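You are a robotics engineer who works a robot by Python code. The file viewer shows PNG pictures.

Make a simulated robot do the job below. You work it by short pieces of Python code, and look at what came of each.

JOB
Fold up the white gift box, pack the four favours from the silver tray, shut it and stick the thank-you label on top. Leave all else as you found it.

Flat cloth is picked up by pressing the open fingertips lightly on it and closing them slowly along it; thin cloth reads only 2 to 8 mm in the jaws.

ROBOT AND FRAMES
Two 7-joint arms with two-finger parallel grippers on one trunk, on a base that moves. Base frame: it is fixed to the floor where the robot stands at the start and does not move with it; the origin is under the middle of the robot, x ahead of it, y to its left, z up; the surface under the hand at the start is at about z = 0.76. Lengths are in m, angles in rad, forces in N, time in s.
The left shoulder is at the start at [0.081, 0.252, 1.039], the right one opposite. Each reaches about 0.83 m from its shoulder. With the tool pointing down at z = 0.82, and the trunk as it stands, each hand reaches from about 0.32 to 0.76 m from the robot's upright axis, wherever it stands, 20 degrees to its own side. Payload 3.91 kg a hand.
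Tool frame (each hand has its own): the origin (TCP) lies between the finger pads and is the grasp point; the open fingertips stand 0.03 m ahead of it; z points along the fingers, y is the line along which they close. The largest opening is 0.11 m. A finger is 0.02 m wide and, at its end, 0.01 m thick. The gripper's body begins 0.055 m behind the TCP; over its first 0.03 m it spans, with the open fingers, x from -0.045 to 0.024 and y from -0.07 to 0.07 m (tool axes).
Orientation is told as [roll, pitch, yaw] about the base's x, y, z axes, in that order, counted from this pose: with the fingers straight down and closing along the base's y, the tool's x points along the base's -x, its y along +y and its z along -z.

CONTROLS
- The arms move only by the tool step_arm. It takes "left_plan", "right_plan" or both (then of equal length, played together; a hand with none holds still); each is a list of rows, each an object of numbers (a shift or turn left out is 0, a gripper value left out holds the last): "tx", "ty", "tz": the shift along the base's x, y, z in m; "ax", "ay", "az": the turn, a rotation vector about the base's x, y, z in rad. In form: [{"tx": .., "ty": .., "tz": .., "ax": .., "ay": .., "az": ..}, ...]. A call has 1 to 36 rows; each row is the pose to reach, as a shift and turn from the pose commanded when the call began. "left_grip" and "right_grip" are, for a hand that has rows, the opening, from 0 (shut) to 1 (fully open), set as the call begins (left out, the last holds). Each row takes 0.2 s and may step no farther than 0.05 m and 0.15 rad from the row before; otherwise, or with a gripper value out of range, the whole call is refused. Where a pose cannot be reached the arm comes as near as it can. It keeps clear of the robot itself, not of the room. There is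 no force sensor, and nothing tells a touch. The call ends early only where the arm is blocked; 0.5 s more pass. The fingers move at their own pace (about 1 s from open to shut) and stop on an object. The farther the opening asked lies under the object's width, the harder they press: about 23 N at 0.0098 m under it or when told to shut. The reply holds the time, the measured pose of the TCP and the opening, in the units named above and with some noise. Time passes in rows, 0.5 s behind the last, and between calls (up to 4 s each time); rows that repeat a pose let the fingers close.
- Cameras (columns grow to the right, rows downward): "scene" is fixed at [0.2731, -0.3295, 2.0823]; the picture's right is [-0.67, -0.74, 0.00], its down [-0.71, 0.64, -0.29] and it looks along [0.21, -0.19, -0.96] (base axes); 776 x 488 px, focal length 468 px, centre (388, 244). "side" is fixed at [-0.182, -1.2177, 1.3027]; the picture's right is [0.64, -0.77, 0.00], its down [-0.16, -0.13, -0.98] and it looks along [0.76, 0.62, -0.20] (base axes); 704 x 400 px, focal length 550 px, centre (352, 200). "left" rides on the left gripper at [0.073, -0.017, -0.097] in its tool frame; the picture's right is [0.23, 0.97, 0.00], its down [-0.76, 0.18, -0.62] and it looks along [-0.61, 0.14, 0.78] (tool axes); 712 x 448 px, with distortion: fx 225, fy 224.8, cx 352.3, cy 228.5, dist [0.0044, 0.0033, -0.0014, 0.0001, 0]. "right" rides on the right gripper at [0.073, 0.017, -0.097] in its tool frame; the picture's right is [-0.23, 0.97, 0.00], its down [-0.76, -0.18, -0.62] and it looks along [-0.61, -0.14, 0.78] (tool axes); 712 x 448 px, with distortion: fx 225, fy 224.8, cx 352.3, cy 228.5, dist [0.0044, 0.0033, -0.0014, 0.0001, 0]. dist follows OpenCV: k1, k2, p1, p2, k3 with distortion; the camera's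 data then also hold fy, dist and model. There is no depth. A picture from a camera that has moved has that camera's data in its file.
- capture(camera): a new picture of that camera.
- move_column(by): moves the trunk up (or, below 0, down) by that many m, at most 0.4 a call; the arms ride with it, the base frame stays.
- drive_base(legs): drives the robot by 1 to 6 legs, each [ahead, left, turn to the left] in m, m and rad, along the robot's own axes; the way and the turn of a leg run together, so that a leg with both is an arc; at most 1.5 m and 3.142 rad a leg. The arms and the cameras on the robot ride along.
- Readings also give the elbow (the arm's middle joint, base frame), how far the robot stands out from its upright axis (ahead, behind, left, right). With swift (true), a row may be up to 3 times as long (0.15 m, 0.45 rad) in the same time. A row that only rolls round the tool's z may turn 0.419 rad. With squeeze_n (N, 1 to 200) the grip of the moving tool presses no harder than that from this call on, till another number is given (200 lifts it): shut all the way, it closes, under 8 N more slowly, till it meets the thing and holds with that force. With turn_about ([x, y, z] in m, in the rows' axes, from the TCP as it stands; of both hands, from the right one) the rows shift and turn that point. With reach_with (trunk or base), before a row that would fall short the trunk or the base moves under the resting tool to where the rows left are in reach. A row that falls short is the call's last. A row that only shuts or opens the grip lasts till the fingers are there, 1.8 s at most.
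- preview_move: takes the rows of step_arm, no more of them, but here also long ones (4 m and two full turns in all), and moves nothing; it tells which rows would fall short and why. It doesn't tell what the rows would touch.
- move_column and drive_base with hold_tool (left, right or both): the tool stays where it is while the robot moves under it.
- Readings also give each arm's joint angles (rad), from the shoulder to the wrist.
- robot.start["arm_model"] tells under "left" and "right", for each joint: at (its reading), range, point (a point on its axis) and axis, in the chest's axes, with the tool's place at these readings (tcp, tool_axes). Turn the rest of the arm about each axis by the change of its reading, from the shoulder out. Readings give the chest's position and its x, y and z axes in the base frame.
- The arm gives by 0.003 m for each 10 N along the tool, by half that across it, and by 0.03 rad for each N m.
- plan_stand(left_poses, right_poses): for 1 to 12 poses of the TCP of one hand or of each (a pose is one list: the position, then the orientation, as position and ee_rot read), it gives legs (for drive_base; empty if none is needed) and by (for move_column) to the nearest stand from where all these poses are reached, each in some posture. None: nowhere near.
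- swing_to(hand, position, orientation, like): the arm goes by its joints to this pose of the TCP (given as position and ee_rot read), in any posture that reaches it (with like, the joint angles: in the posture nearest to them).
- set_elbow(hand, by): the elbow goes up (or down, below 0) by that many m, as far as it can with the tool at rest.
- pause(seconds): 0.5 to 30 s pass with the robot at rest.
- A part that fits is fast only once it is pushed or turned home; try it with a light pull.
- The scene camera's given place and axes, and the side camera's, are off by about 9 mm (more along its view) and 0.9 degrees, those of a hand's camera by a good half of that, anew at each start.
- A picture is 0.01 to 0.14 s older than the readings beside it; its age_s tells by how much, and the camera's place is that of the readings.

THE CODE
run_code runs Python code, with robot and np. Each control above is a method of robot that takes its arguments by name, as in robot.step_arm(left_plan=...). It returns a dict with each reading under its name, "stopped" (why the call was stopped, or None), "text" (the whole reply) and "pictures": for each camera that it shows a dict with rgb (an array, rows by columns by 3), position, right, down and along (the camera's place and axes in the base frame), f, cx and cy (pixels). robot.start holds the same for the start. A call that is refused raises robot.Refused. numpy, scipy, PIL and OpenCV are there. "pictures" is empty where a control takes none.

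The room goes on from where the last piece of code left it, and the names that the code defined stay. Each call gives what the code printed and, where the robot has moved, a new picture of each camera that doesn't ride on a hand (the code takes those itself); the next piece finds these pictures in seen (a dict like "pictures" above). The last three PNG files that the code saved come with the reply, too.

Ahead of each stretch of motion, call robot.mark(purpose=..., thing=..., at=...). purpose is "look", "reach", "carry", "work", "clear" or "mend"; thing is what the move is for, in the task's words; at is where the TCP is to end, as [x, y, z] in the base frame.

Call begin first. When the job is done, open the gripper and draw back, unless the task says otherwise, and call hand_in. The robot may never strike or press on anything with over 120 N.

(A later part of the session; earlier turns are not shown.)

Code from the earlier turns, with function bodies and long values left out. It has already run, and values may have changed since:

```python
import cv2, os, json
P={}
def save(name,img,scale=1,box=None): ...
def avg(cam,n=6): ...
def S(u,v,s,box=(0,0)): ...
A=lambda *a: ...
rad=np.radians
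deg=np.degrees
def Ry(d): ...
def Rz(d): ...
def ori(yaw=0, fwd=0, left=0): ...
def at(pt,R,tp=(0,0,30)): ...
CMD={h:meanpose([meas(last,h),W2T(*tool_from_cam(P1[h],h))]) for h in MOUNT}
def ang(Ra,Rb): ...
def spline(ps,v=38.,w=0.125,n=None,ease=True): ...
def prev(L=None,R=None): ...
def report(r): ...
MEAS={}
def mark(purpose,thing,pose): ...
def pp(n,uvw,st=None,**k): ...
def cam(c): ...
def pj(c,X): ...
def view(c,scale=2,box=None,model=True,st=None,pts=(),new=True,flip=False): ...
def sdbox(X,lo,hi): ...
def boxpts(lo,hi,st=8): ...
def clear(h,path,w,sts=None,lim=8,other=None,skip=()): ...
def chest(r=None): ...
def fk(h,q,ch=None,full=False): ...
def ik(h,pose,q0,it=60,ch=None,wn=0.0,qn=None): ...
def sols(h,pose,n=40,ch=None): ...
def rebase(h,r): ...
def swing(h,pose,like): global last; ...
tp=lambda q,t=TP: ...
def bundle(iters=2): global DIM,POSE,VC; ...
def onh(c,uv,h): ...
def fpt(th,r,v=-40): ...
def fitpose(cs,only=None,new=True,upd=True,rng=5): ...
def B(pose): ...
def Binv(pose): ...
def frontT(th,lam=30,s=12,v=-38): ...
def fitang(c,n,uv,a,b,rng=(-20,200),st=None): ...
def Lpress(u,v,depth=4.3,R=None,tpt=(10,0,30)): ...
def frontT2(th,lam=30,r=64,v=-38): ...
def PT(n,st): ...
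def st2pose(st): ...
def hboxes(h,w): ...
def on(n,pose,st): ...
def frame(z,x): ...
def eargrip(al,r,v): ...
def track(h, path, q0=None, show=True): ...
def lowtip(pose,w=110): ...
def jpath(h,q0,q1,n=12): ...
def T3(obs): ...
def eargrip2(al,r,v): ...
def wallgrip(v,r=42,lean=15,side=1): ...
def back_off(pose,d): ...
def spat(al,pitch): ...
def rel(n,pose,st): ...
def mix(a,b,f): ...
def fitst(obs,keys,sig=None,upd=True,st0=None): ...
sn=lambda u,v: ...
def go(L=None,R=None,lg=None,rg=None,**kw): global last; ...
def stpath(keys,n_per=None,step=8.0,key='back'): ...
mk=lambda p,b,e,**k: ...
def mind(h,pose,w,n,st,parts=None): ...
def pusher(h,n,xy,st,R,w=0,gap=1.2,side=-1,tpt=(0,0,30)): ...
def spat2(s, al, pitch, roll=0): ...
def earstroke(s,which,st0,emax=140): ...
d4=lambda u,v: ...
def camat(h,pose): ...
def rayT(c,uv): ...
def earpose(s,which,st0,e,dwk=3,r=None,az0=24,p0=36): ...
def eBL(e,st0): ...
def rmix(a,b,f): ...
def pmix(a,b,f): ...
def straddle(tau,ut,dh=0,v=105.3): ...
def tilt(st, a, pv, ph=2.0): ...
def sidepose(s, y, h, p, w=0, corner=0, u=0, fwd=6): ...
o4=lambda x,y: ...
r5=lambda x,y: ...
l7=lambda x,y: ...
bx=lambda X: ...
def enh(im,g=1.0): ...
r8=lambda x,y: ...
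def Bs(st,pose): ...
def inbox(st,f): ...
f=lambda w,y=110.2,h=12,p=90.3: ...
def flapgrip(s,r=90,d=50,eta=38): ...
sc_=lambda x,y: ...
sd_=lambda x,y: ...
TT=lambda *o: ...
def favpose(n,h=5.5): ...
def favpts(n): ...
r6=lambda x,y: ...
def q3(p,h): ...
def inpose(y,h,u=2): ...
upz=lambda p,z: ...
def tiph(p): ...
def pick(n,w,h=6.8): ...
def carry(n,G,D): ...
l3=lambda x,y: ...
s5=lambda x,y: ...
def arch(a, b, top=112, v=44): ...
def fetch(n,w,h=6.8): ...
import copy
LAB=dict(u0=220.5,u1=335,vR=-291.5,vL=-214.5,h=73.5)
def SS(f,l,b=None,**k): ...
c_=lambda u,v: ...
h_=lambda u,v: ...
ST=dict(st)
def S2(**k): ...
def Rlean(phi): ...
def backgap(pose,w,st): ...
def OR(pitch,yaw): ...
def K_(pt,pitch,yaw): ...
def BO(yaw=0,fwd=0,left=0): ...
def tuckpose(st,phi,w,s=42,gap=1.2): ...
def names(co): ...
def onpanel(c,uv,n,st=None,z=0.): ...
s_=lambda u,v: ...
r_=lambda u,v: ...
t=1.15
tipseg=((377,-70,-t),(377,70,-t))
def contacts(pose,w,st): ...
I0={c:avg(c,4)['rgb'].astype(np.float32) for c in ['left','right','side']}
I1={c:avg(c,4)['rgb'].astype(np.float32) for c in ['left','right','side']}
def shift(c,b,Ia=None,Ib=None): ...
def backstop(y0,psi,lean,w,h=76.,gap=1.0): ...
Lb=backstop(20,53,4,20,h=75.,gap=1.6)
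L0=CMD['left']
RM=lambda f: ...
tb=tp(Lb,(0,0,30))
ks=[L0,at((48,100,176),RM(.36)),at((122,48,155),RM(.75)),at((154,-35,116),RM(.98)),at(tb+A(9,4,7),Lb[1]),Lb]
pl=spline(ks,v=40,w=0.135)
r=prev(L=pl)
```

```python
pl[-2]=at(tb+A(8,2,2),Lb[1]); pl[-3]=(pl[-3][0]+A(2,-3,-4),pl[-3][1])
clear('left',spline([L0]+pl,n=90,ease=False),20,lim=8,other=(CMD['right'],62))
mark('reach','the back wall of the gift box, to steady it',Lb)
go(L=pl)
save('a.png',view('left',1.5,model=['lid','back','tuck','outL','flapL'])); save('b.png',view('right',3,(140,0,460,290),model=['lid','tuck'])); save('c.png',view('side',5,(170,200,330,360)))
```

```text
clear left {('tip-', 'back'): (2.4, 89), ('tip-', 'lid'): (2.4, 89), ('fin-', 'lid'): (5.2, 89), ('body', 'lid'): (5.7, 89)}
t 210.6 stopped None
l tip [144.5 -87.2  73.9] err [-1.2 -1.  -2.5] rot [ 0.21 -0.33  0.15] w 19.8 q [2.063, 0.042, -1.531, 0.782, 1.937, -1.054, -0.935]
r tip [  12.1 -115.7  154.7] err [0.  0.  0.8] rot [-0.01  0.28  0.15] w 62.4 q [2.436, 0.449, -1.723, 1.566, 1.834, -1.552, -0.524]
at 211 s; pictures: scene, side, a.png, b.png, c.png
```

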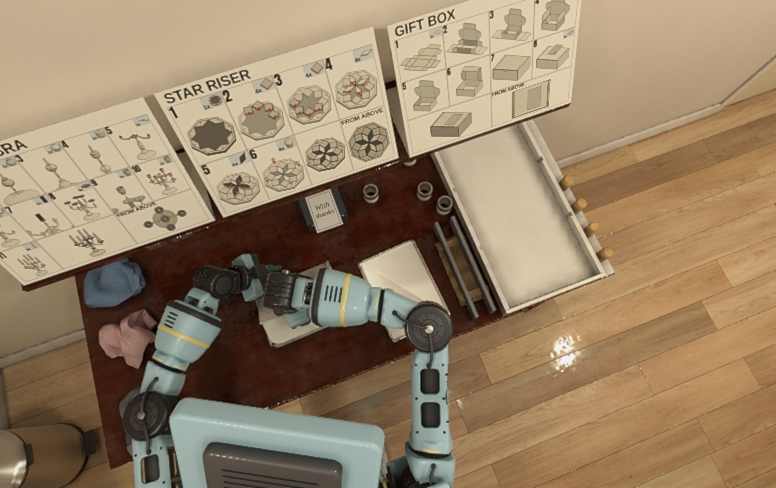

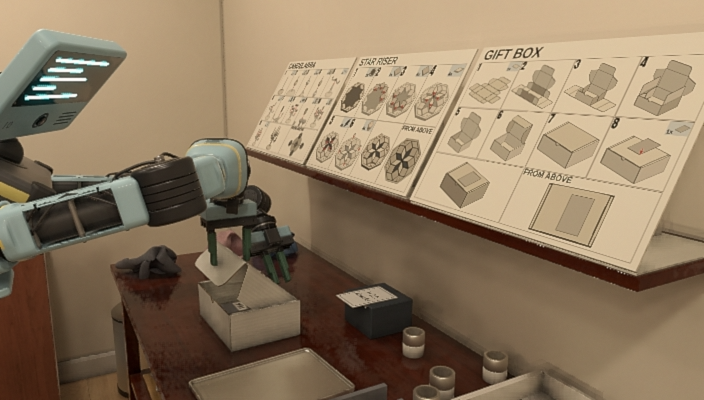

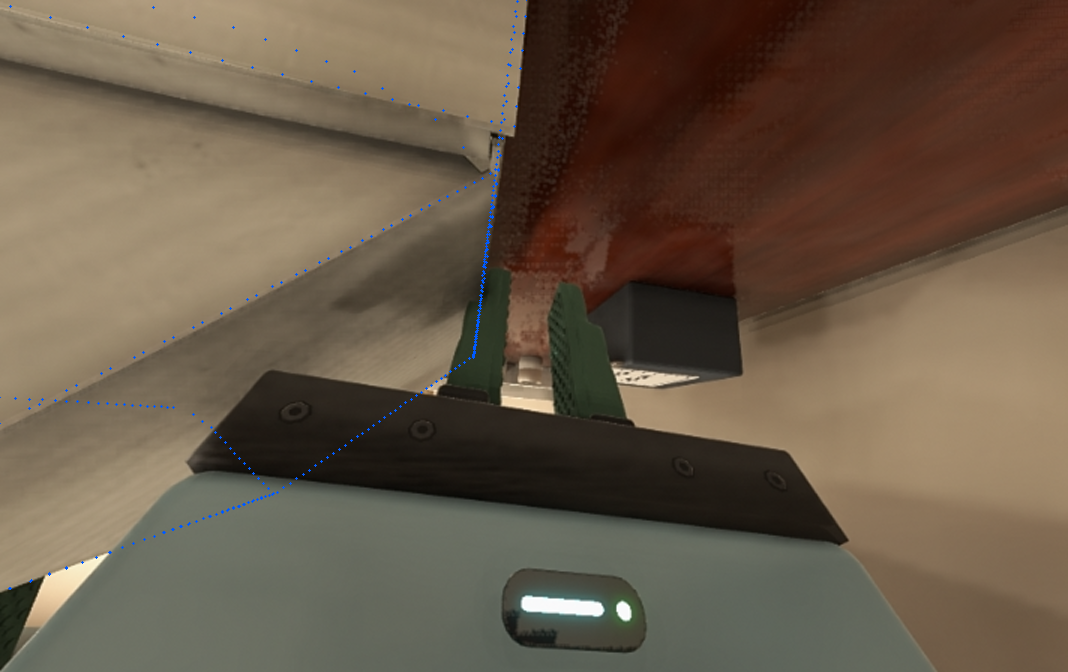

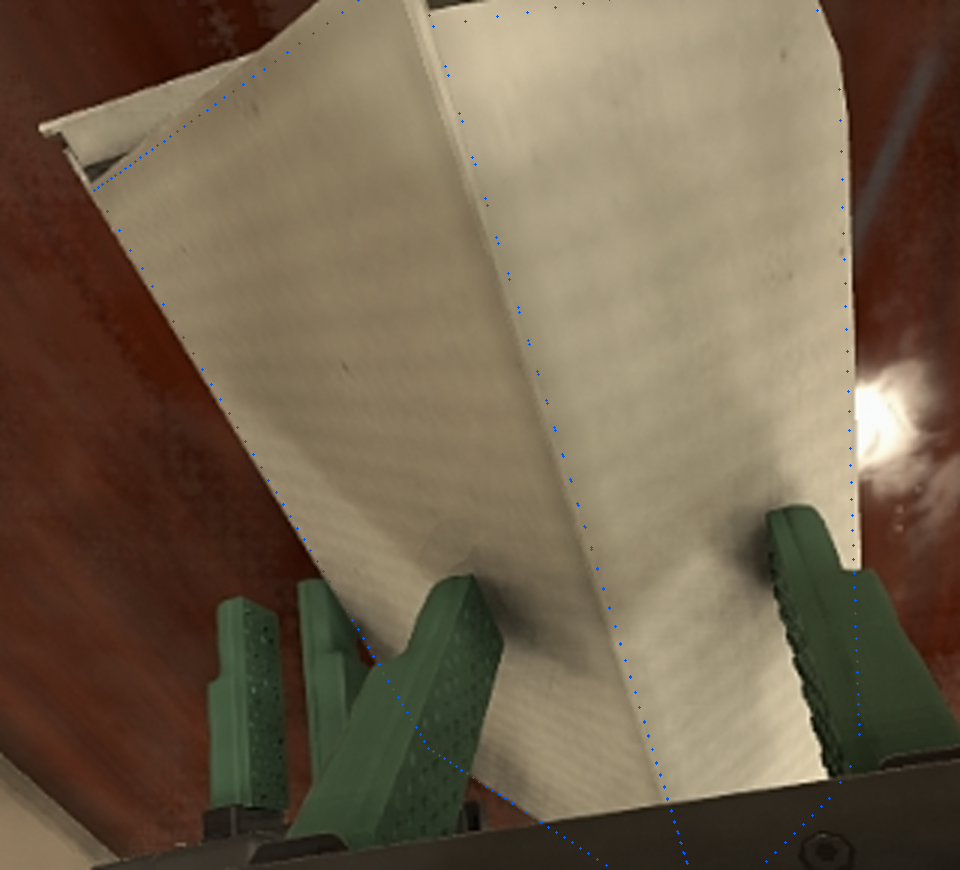

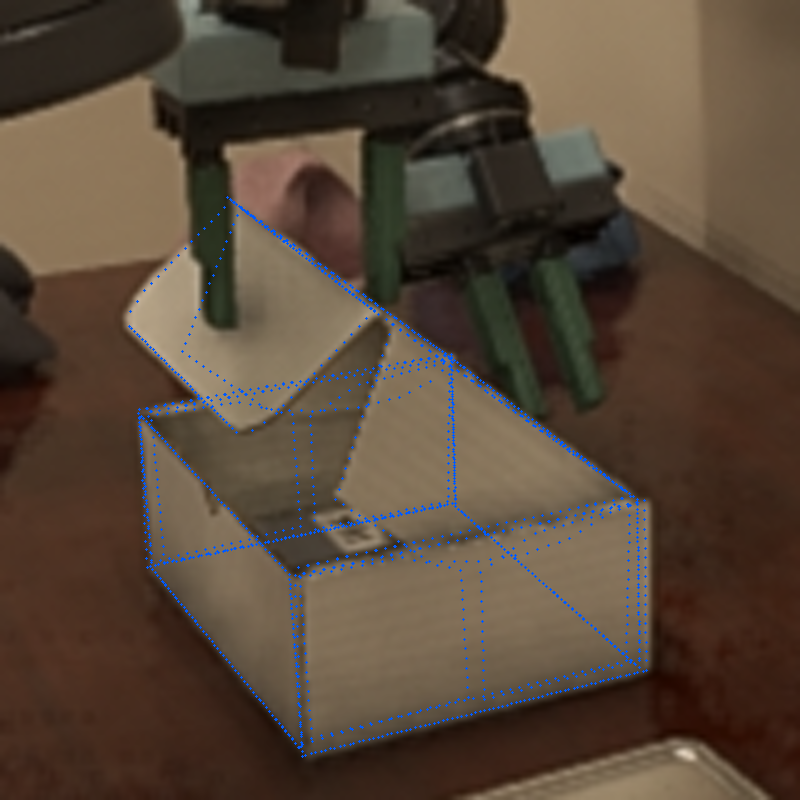

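```python
s5=lambda u,v:S(u,v,5,(170,200))
obs=[('side','outR',(-78,-108.5,-t),s5(308,758)),('side','outR',(78,-108.5,-t),s5(650,671)),('side','outR',(78,-188.5,-t),s5(649,497)),('side','front',(-76.5,105,-t),s5(147,570)),
('right','outR',(78,-188.5,-t),r_(39,126)),('right','lid',((155,-90,-t),(155,90,-t)),r_(331,590)),
('right','lid',((305,-90,-t),(305,90,-t)),r_(443,100)),('right','lid',((305,-90,-t),(305,90,-t)),r_(612,640)),('right','tuck',tipseg,r_(850,180)),('right','tuck',tipseg,r_(860,520)),
('left','outL',(78,188.5,-t),h_(515,135)),('left','lid',((160,97,-t),(300,97,-t)),h_(10,424))]
fitst(obs,['du','dv','dyaw','lid','tuck'],upd=True); contacts(MEAS['right'],62.4,ST)
def wedge(st,b,s,y=-4.6,off=2.):
    f=pp('tuck',A(305+s,y,-off),st); k=pp('lid',A(305-b,y,-off),st); yv=(f-k); w=np.linalg.norm(yv); yv/=w
    xv=-PT('lid',st)[0][:,1]; R=np.c_[xv,yv,np.cross(xv,yv)]
    return at((f+k)/2,R),w
stsW=[S2(lid=l,tuck=k) for l,k in [(49,93),(50.5,104),(52,112),(55,113),(57.5,113),(58.5,113)]]
pw=[wedge(s,41,s_c) for s,s_c in zip(stsW,[41,42,43,43,43,43])]
print([round(w,1) for p,w in pw]); pw=[p for p,w in pw]
print([np.round(tp(p,(0,0,30))) for p in pw],[round(deg(ang(a[1],b[1])),1) for a,b in zip([CMD['right']]+pw,pw)])
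clear('right',pw,50,stsW,lim=12,other=(CMD['left'],20)); prev(R=pw)
```

```text
{'du': 48.1, 'dv': -110.4, 'dyaw': 2.3, 'lid': 48.2, 'tuck': 81.6} res [-0.2 -0.2  0.  -0.2 -0.1  0.3  0.7  0.  -0.8 -0.3 -0.7  0.3  0.9 -0.   0.  -0.1 -5.8  0.8]
front on tuck [39.6 -3.7 -1.7] back on lid [-39.5  -4.   -2.3]
[np.float64(59.3), np.float64(54.3), np.float64(50.3), np.float64(49.7), np.float64(49.7), np.float64(49.7)]
[array([  14., -116.,  149.]), array([  15., -116.,  144.]), array([  16., -116.,  139.]), array([  13., -116.,  133.]), array([  11., -117.,  128.]), array([  10., -117.,  126.])] [np.float64(5.7), np.float64(7.8), np.float64(6.6), np.float64(3.5), np.float64(2.5), np.float64(1.0)]
clear right {('tip+', 'tuck'): (-0.7, 0), ('tip-', 'lid'): (-0.8, 0)}
preview: every row is in reach
at 211 s; pictures: scene, side
```

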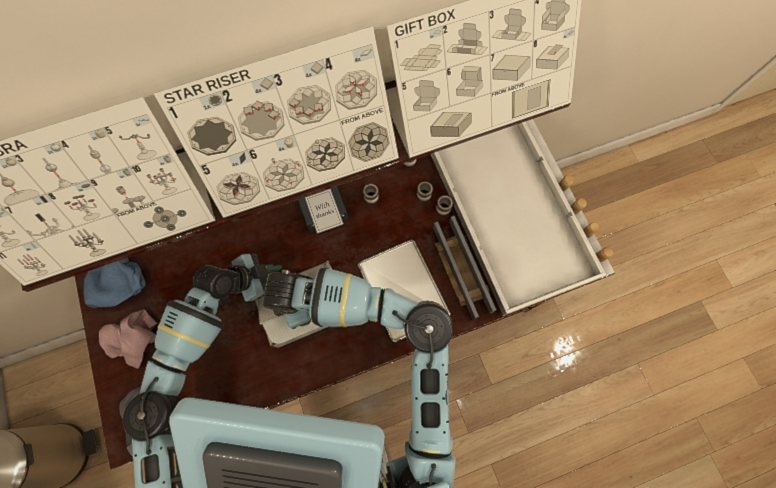

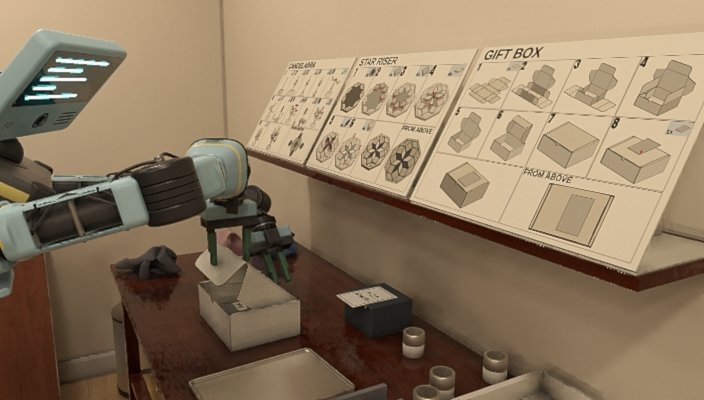

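```python
stsW=[S2(lid=l,tuck=k) for l,k in [(49,93),(50.5,104),(52,112),(55,113),(57.3,113)]]
pw=[wedge(s,41,s_c)[0] for s,s_c in zip(stsW,[41,42,43,43,43])]
mark('work','tuck in the front of the gift box lid',pw[-1])
go(R=pw,rg=48.5)
ST.update(lid=57.3,tuck=111.)
save('a.png',view('side',8,(185,225,305,360),model=['tuck','lid','front','outR'])); save('b.png',view('right',1.5,model=['lid','tuck','front','outR'])); save('c.png',view('left',1.5,model=['lid','back','tuck','outL','flapL']))
```

```text
t 211.9 stopped None
l tip [144.7 -87.3  75.6] err [-1.1 -1.1 -0.8] rot [ 0.1  -0.41  0.16] w 19.8 q [2.08, 0.044, -1.564, 0.785, 1.974, -1.042, -0.939]
r tip [  12.1 -116.5  131.3] err [0.8 0.1 2.4] rot [-0.12  0.   -0.21] w 48.8 q [2.484, 0.567, -1.834, 1.998, 1.344, -1.299, -0.143]
at 212 s; pictures: scene, side, a.png, b.png, c.png
```

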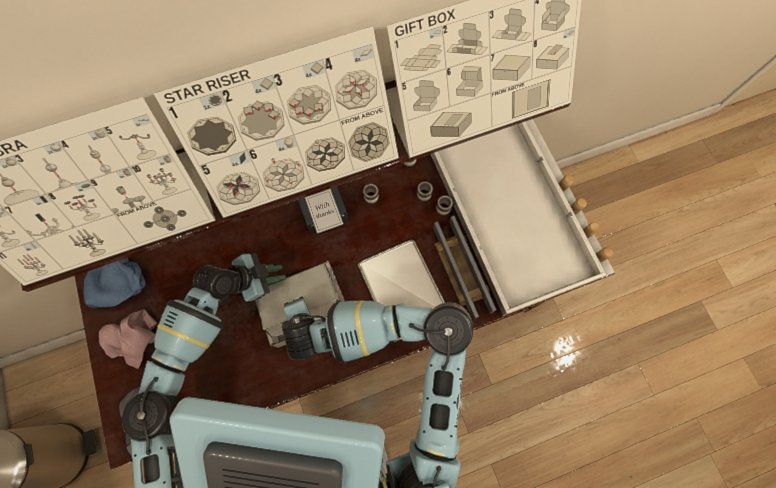

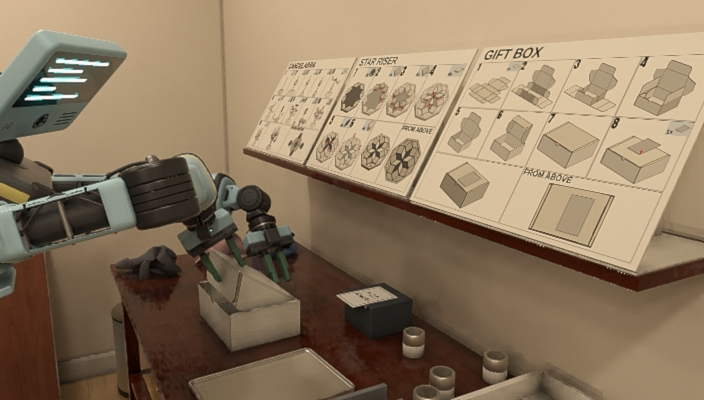

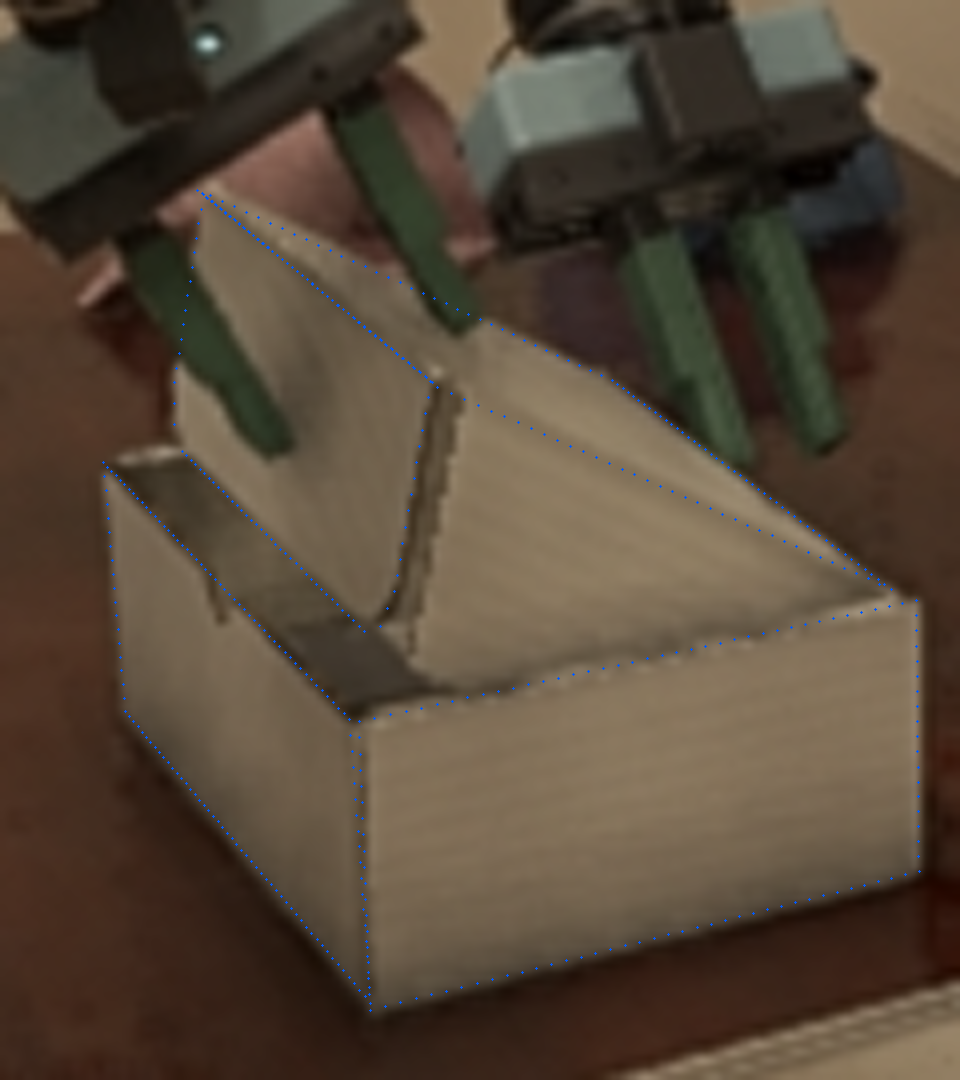

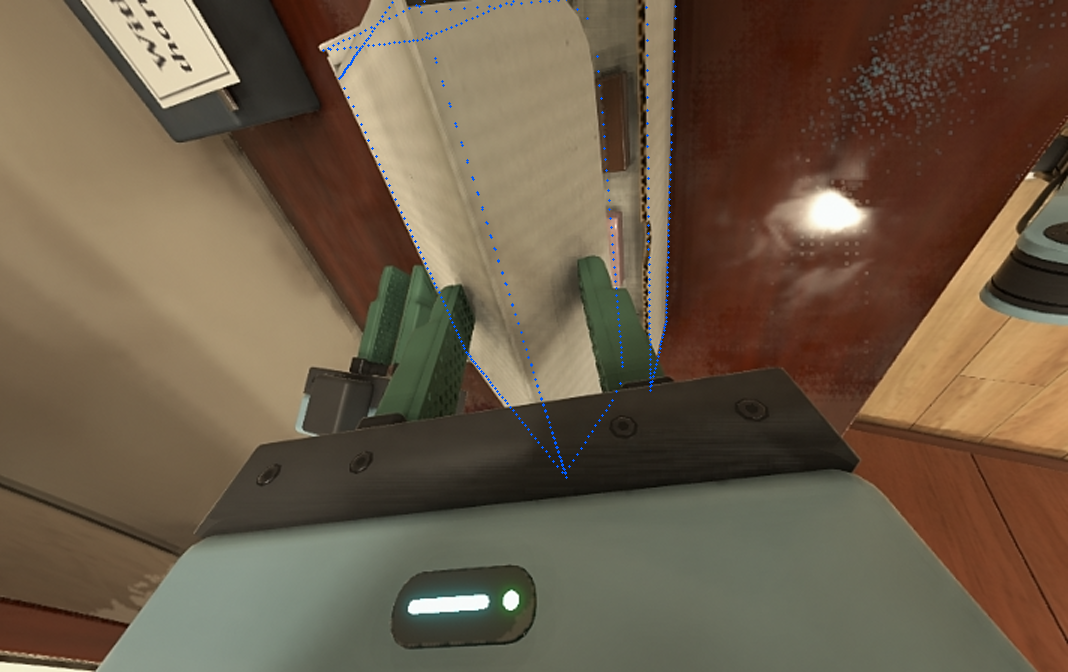

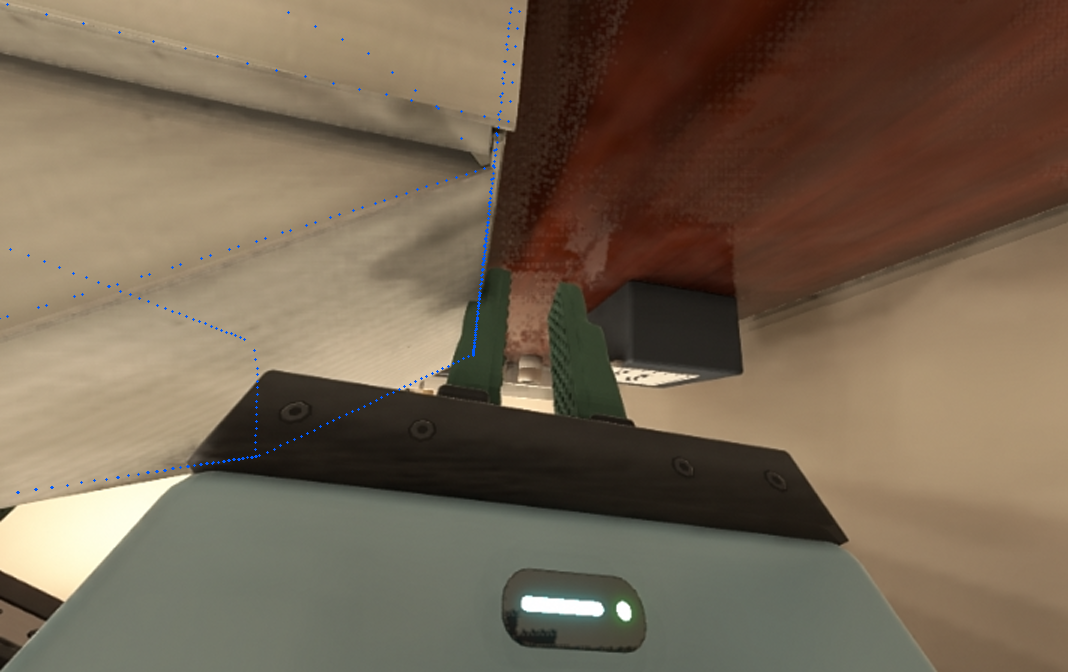

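```python
def lidpress(lid,lean,w=48.8,b=41,dz=0.,y=-4.6):
    st=S2(lid=lid); return upz(at(pp('lid',A(305-b,y,-2.),st),BO(90,lean),(0,-w/2,30)),dz)
kk=[(60,28.5,113),(63.5,32,113),(67,33,110),(71,28.5,103),(75,22,99),(79,15,96),(83,8,93),(86.5,3,91),(89,0.5,90),(90,0,90)]
stsW=[S2(lid=l,tuck=k) for l,f,k in kk]
pw=[lidpress(l,f,dz=d) for (l,f,k),d in zip(kk,[0,0,0,-.5,-1,-1.5,-2,-2.5,-3,-3])]
print([np.round(tp(p,(0,-24.4,30)),1) for p in pw],[round(deg(ang(a[1],b[1])),1) for a,b in zip([CMD['right']]+pw,pw)])
clear('right',pw,48.8,stsW,lim=12,other=(CMD['left'],20))
mark('work','shut the lid of the gift box',pw[-1])
r=prev(R=pw)
if 'every row is in reach' in r['text']: go(R=pw)
ST.update(lid=90.,tuck=90.,flapL=89.,flapR=89.)
save('a.png',view('side',8,(185,225,315,360),model=['lid','front','outR'])); save('b.png',view('right',1.5,model=False)); save('c.png',view('left',1.5,model=False))
```

```text
[array([  30.9, -115.7,  135.4]), array([  27.7, -115.8,  129.6]), array([  24.8, -116. ,  123.6]), array([  22. , -116.1,  116. ]), array([  19.7, -116.2,  108.3]), array([  17.8, -116.2,  100.4]), array([  16.5, -116.3,   92.4]), array([  15.8, -116.3,   85.3]), array([  15.6, -116.3,   80. ]), array([  15.5, -116.3,   78.1])] [np.float64(2.6), np.float64(3.5), np.float64(1.0), np.float64(4.5), np.float64(6.5), np.float64(7.0), np.float64(7.0), np.float64(5.0), np.float64(2.5), np.float64(0.5)]
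clear right {('tip+', 'tuck'): (0.7, 3), ('tip-', 'lid'): (-1.0, 9), ('tip+', 'front'): (2.3, 8), ('tip+', 'lid'): (7.8, 8)}
preview: every row is in reach
t 214.1 stopped None
l tip [144.7 -87.7  74.1] err [-1.  -1.5 -2.2] rot [ 0.13 -0.28  0.12] w 20.1 q [2.079, 0.044, -1.564, 0.784, 1.976, -1.042, -0.941]
r tip [  -7.6 -117.7   78.6] err [ 1.3 -0.4  0.5] rot [-0.02  0.16 -0.14] w 48.0 q [2.346, 0.485, -1.805, 1.695, 1.731, -1.412, -0.442]
at 214 s; pictures: scene, side, a.png, b.png, c.png
```

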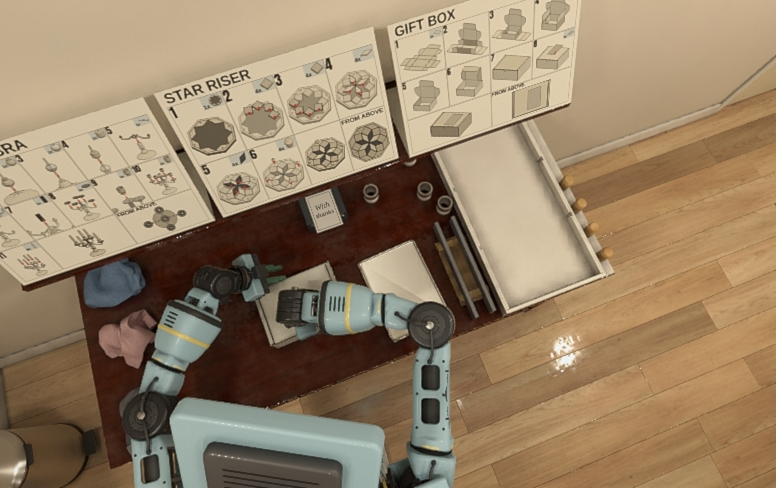

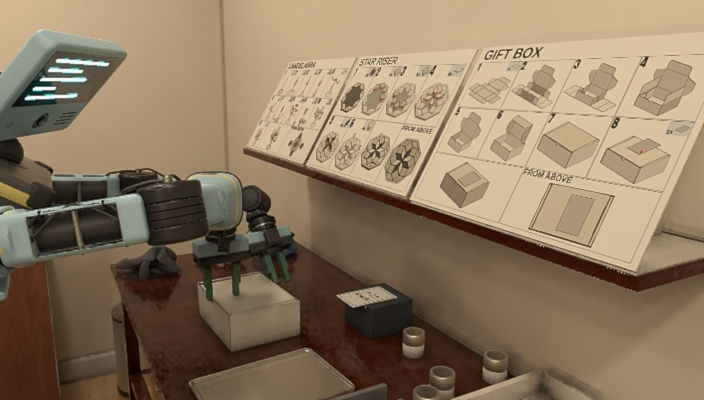

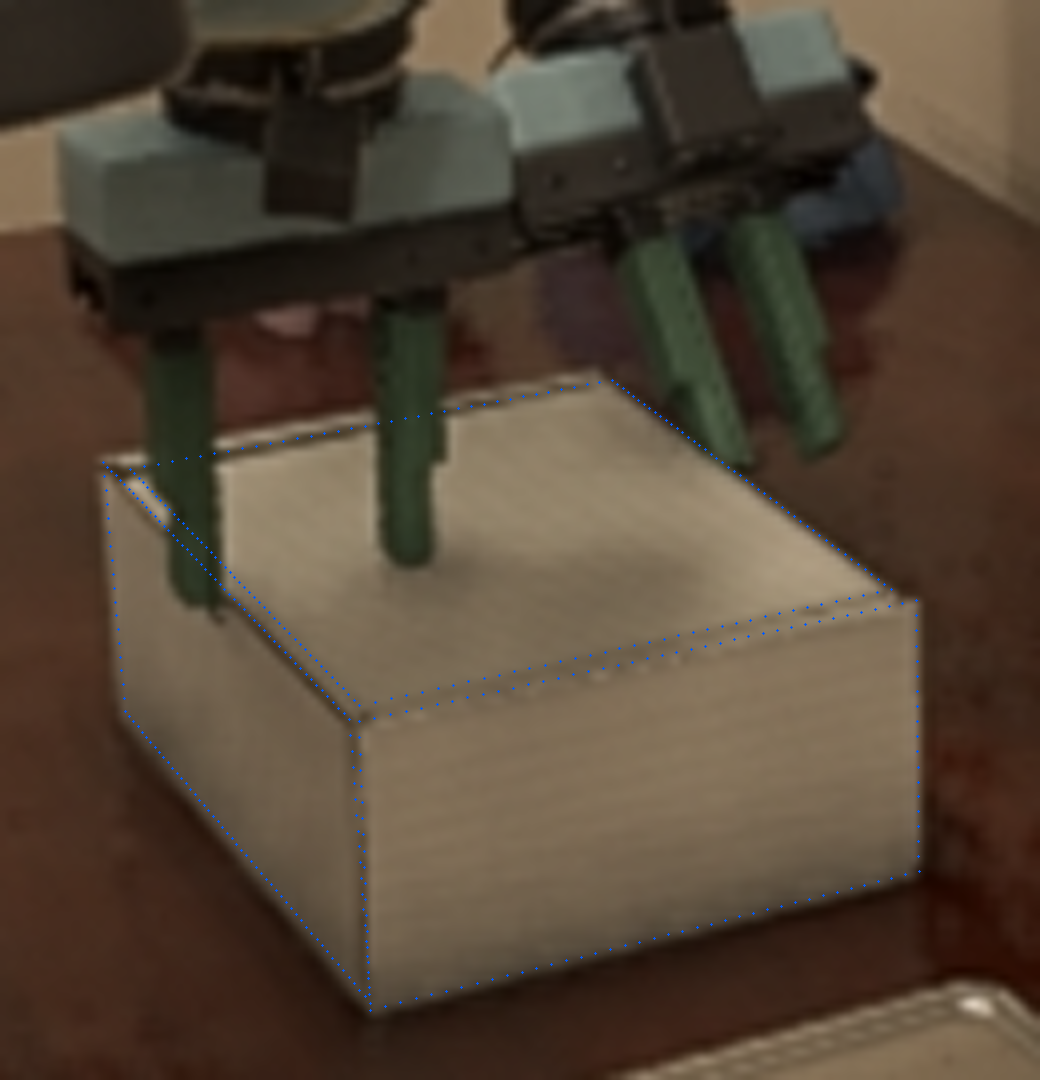

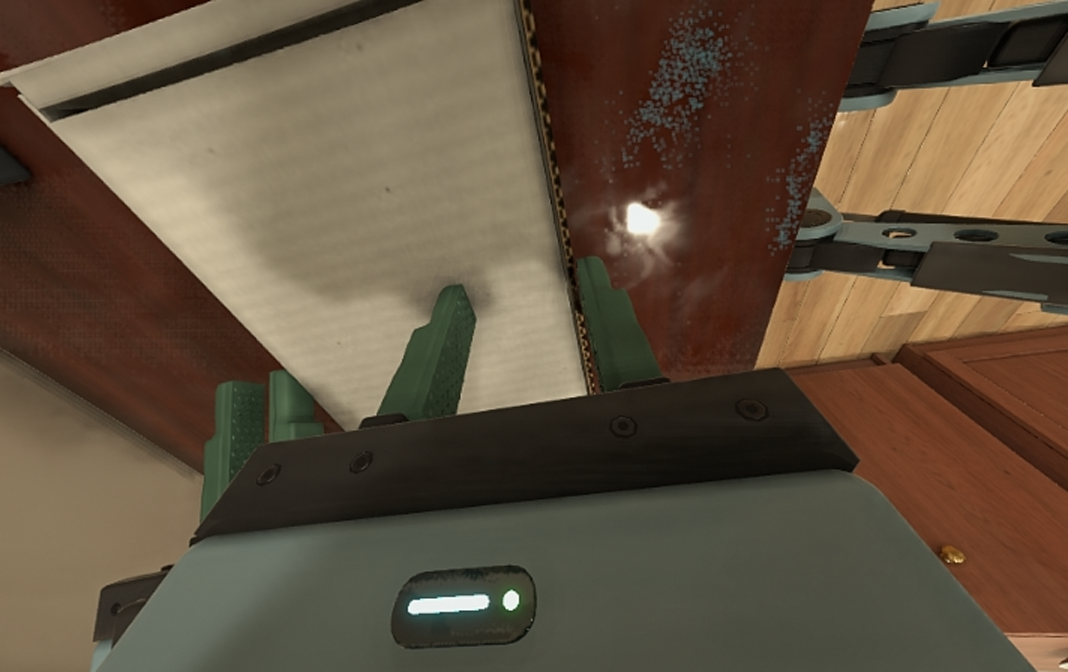

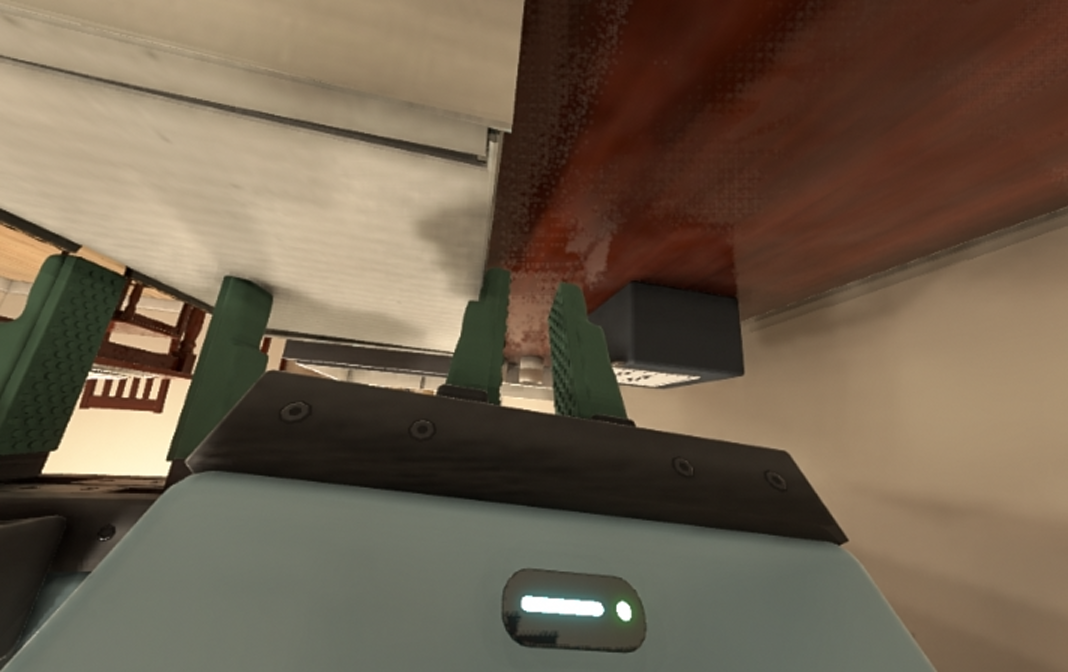

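```python
I0={c:avg(c,4)['rgb'].astype(np.float32) for c in ['left','side']}
R0_=CMD['right']; pr=[upz(R0_,12),(R0_[0]+A(3,-2,30),R0_[1])]
mark('clear','the shut lid of the gift box',pr[-1])
go(R=pr)
save('a.png',view('side',8,(185,225,315,360),model=False)); save('b.png',view('right',1.5,model=['lid','front','outR'])); save('c.png',view('left',1.5,model=False))
```

```text
t 214.9 stopped None
l tip [144.6 -87.8  74. ] err [-1.1 -1.6 -2.4] rot [ 0.19 -0.27  0.11] w 20.2 q [2.075, 0.042, -1.564, 0.782, 1.976, -1.042, -0.942]
r tip [  -5.5 -119.2  107.9] err [ 0.4  0.1 -0.2] rot [-0.03  0.18 -0.25] w 48.1 q [2.391, 0.489, -1.789, 1.681, 1.778, -1.45, -0.463]
at 215 s; pictures: scene, side, a.png, b.png, c.png
```

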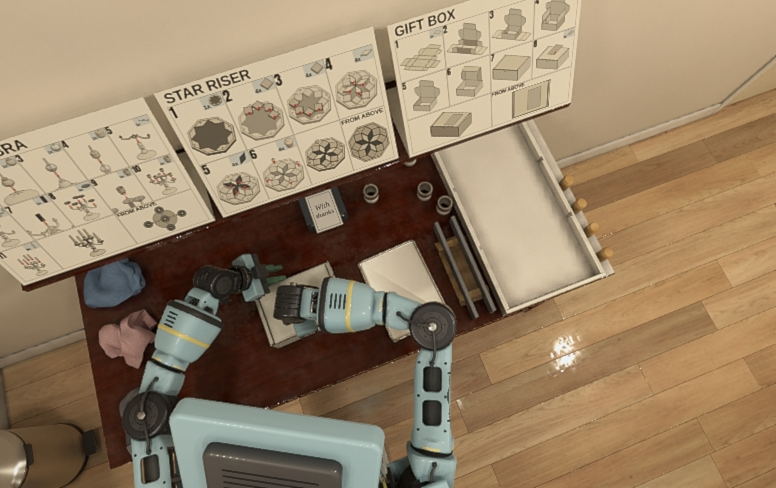

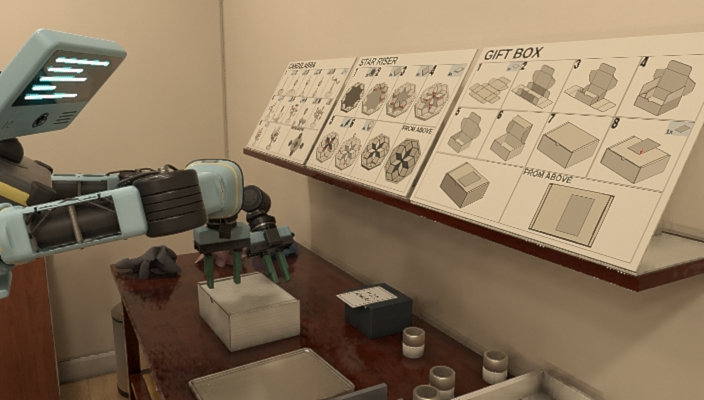

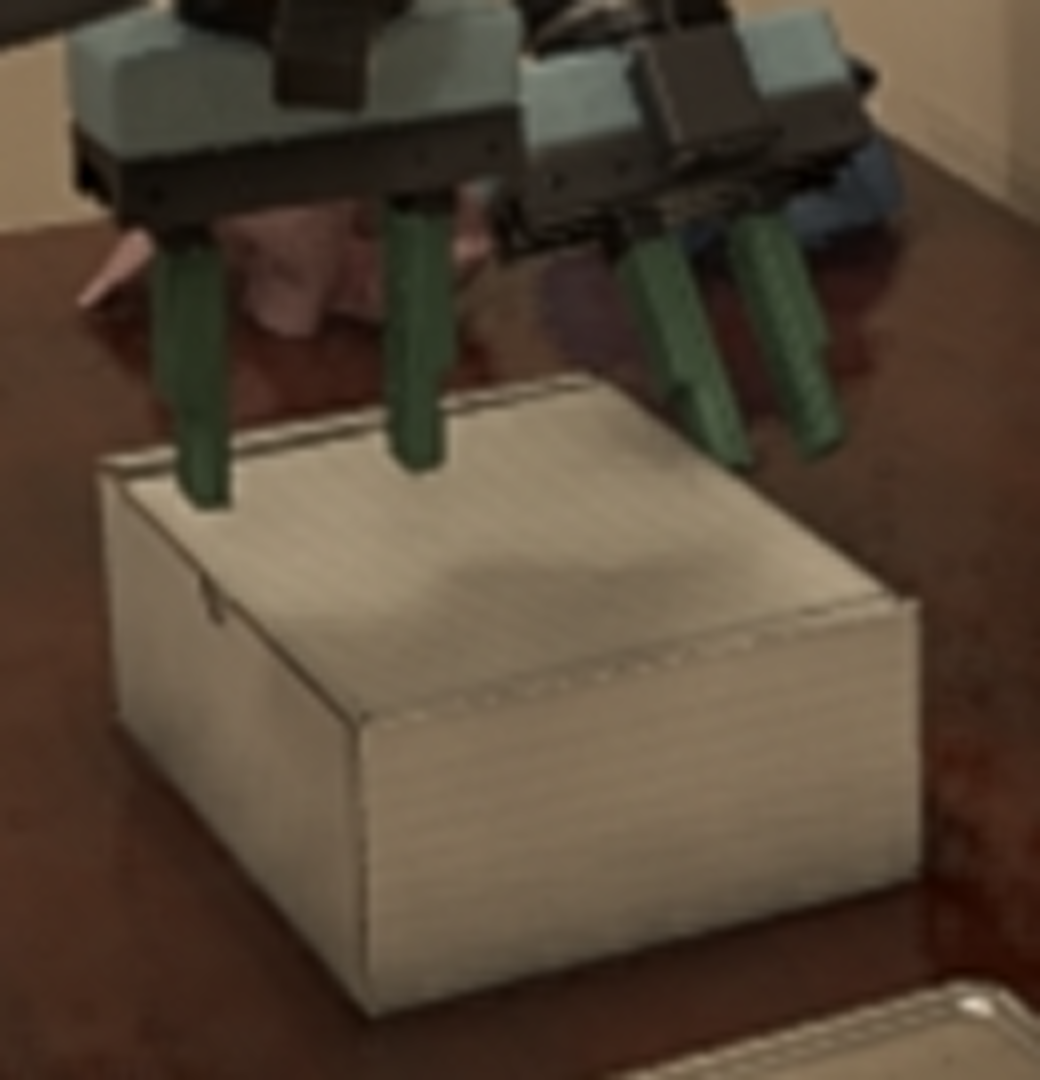

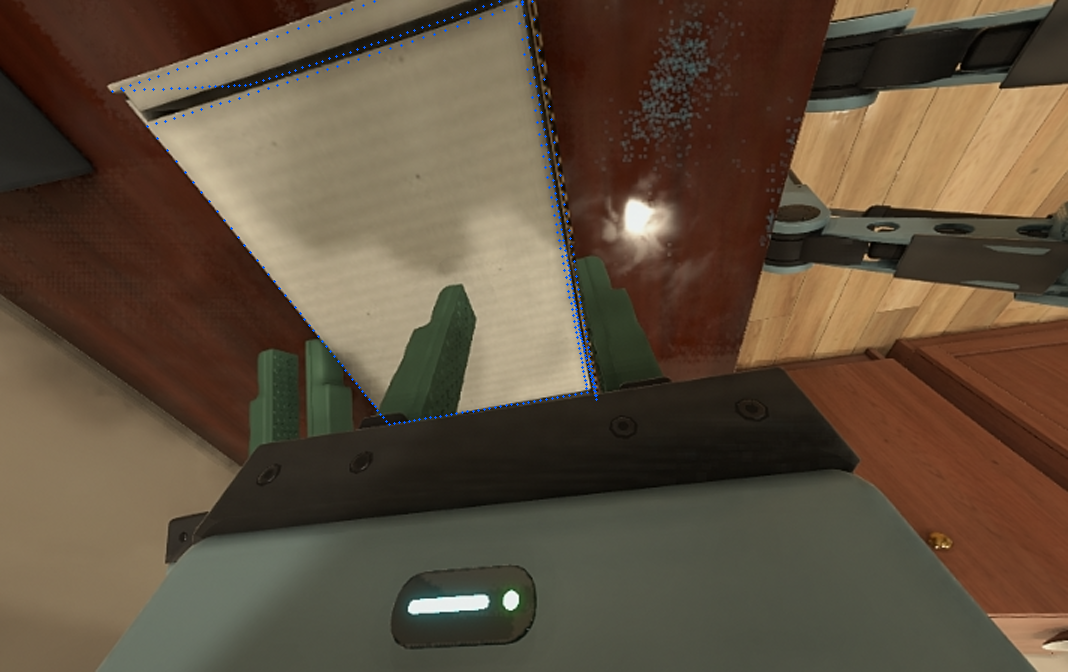

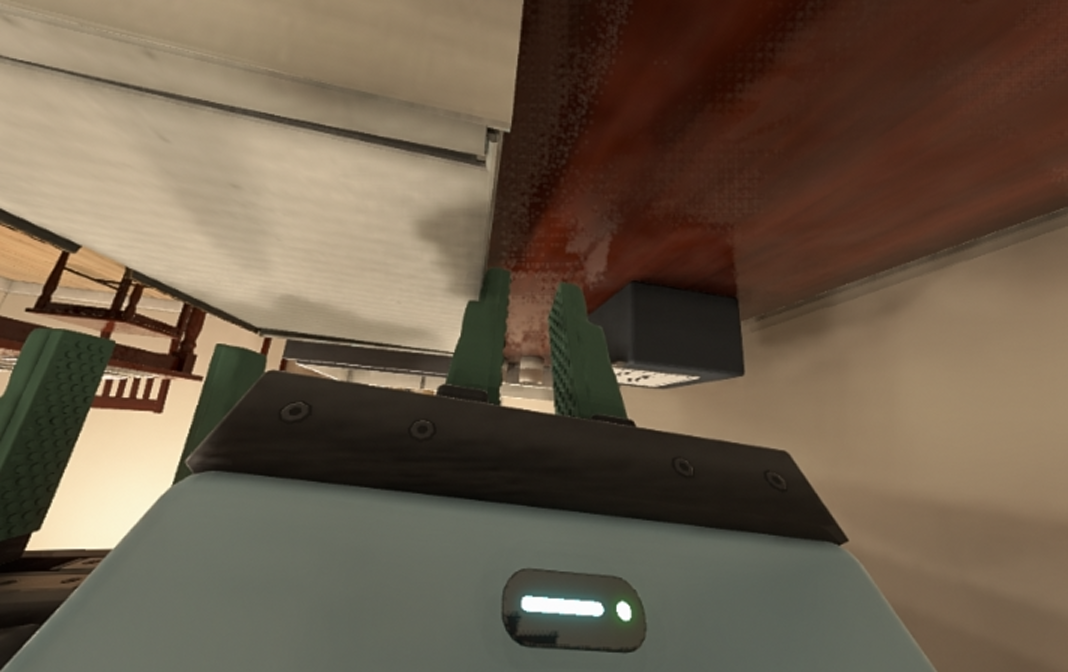

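```python
ST.update(lid=90.8)
LAM=24.
def labgrip(u=236.,v=-253.,h=71.,yaw=0.,lam=LAM): return at((u,v,h),Rz(yaw)@ori(0,lam))
Rg=labgrip(); Rp=back_off(Rg,32); R0_=CMD['right']
RMr=lambda f:pmix(R0_,Rp,f)[1]
ks=[R0_,at((45,-165,128),RMr(.33)),at((125,-225,132),RMr(.72)),at((195,-251,118),RMr(.97)),Rp]
pr=spline(ks,v=42,w=0.14)
L0=CMD['left']; tl=tp(L0,(0,0,30))
Lrest=at((110,120,165),pmix(L0,K_((0,0,0),55,-30),0.2)[1])
ksl=[L0,at(tl+A(7,14,18),L0[1]),at((148,0,140),pmix(L0,Lrest,.3)[1]),Lrest]
pl=spline(ksl,v=36); pl=pl+[pl[-1]]*(len(pr)-len(pl)); print(len(pr),len(pl))
clear('left',pl,20,lim=14,other=(pr,95)); clear('right',pr,95,lim=20)
track('right',pr+[Rg]); track('left',pl[:9]); prev(pl,pr)
def shelfgap(q):
    pts=fk('right',q,full=True)[1]; w=pts[5]; return np.hypot(max(225-w[0],0),max(310-w[2],w[2]-330,0))
print([round(shelfgap(q)) for q in track('right',pr+[Rg,upz(Rg,15)],show=False)])
```

```text
14 14
clear left {('tip-', 'back'): (9.5, 0), ('tip-', 'lid'): (9.5, 0)}
clear right {}
[ 2.4   0.51 -1.79  1.68  1.78 -1.44 -0.41] err 0.0 wrist [  -3. -129.  332.] elbow [-161. -393.  359.]
[ 2.41  0.54 -1.78  1.68  1.77 -1.42 -0.32] err 0.0 wrist [   2. -145.  338.] elbow [-166. -403.  361.]
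[ 2.41  0.57 -1.78  1.67  1.75 -1.4  -0.23] err 0.0 wrist [   8. -160.  343.] elbow [-171. -412.  361.]
[ 2.41  0.6  -1.78  1.65  1.73 -1.38 -0.13] err 0.0 wrist [  13. -175.  345.] elbow [-175. -419.  360.]
[ 2.41  0.62 -1.78  1.63  1.71 -1.36 -0.04] err 0.0 wrist [  20. -190.  345.] elbow [-178. -426.  358.]
[ 2.41  0.64 -1.78  1.6   1.68 -1.33  0.05] err 0.0 wrist [  27. -204.  345.] elbow [-181. -431.  356.]
[ 2.4   0.65 -1.78  1.57  1.65 -1.31  0.14] err 0.0 wrist [  35. -218.  344.] elbow [-184. -435.  354.]
[ 2.4   0.66 -1.78  1.53  1.63 -1.28  0.23] err 0.0 wrist [  44. -230.  343.] elbow [-184. -437.  352.]
[ 2.39  0.66 -1.78  1.48  1.6  -1.26  0.32] err 0.0 wrist [  55. -239.  341.] elbow [-183. -435.  350.]
[ 2.38  0.64 -1.79  1.41  1.58 -1.24  0.42] err 0.0 wrist [  68. -246.  338.] elbow [-179. -431.  347.]
[ 2.36  0.61 -1.8   1.34  1.55 -1.21  0.51] err 0.0 wrist [  82. -252.  332.] elbow [-174. -423.  343.]
[ 2.33  0.56 -1.8   1.23  1.53 -1.17  0.59] err 0.0 wrist [ 101. -254.  323.] elbow [-165. -410.  337.]
[ 2.3   0.5  -1.8   1.1   1.53 -1.15  0.6 ] err 0.0 wrist [ 121. -253.  311.] elbow [-154. -391.  328.]
[ 2.27  0.46 -1.8   1.01  1.53 -1.13  0.57] err 0.0 wrist [ 133. -253.  301.] elbow [-148. -379.  321.]
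[ 2.21  0.41 -1.8   0.9   1.54 -1.08  0.52] err 0.0 wrist [ 147. -253.  272.] elbow [-140. -362.  303.]
[ 2.1   0.05 -1.55  0.75  1.99 -1.08 -0.97] err 0.0 wrist [135.  55. 265.] elbow [-117.  234.  273.]
[ 2.13  0.13 -1.55  0.85  1.99 -1.09 -0.92] err 0.0 wrist [132.  77. 286.] elbow [-116.  260.  285.]
[ 2.16  0.22 -1.55  0.95  1.99 -1.1  -0.86] err 0.0 wrist [127. 102. 304.] elbow [-118.  289.  295.]
[ 2.19  0.3  -1.56  1.05  1.98 -1.1  -0.82] err 0.0 wrist [121. 129. 317.] elbow [-123.  318.  303.]
[ 2.21  0.39 -1.57  1.15  1.97 -1.09 -0.76] err 0.0 wrist [110. 154. 327.] elbow [-131.  346.  310.]
[ 2.24  0.48 -1.58  1.26  1.95 -1.08 -0.7 ] err 0.0 wrist [ 96. 180. 335.] elbow [-141.  376.  316.]
[ 2.26  0.58 -1.59  1.36  1.93 -1.07 -0.65] err 0.0 wrist [ 80. 207. 342.] elbow [-155.  405.  321.]
[ 2.27  0.65 -1.6   1.44  1.91 -1.06 -0.61] err 0.0 wrist [ 66. 227. 344.] elbow [-168.  427.  323.]
[ 2.28  0.69 -1.61  1.48  1.9  -1.06 -0.59] err 0.0 wrist [ 60. 236. 345.] elbow [-174.  436.  324.]
preview: every row is in reach
[228, 223, 218, 212, 206, 199, 190, 181, 170, 158, 143, 124, 104, 92, 87, 82]
at 215 s; pictures: scene, side
```

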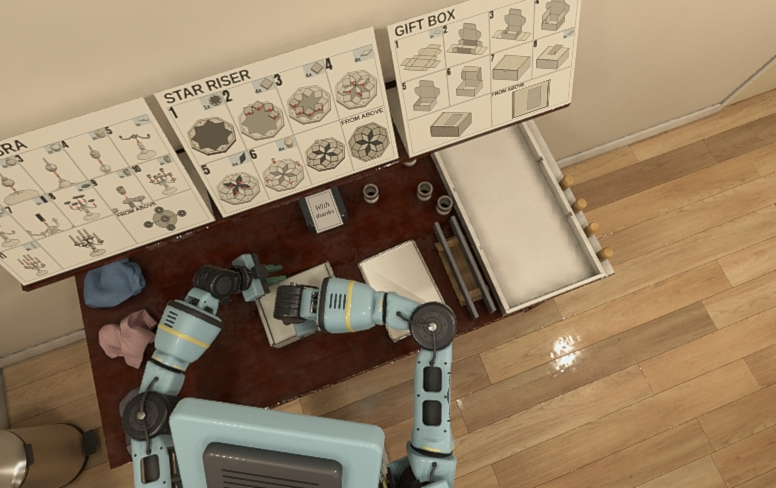

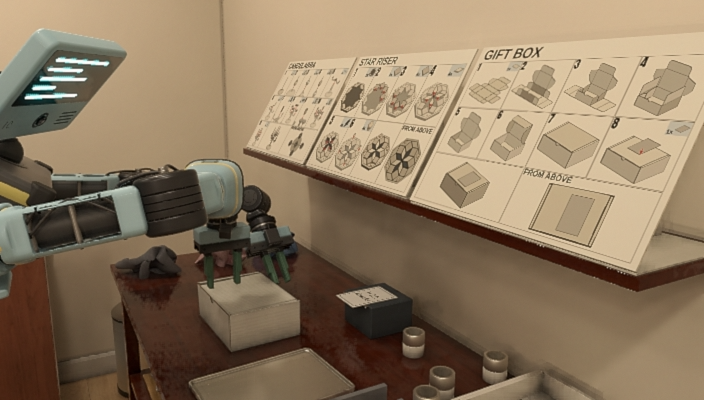

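```python
mark('reach','the thank-you label',Rp)
go(L=pl,R=pr,rg=94)
LP=[(LAB['u0'],LAB['vR'],72.5),(LAB['u0'],LAB['vL'],72.5),(LAB['u1'],LAB['vR'],74),(LAB['u1'],LAB['vL'],74)]
save('a.png',view('right',1.5,model=False,pts=[A(*p) for p in LP])); save('b.png',view('side',5,(280,170,440,345),model=False)); save('c.png',view('right',4,(230,150,470,300),model=False,new=False))
PL2={'right':copy.deepcopy(P['right'])}
```

```text
t 218.2 stopped None
l tip [110.4 119.3 165.1] err [ 0.3 -0.8  0.1] rot [ 0.14 -0.09  0.12] w 20.4 q [2.295, 0.684, -1.609, 1.478, 1.906, -1.061, -0.588]
r tip [ 223.7 -253.2  101. ] err [ 0.8 -0.3  0.8] rot [0.2  0.13 0.22] w 94.5 q [2.307, 0.454, -1.85, 0.998, 1.585, -1.11, 0.564]
at 218 s; pictures: scene, side, a.png, b.png, c.png
```

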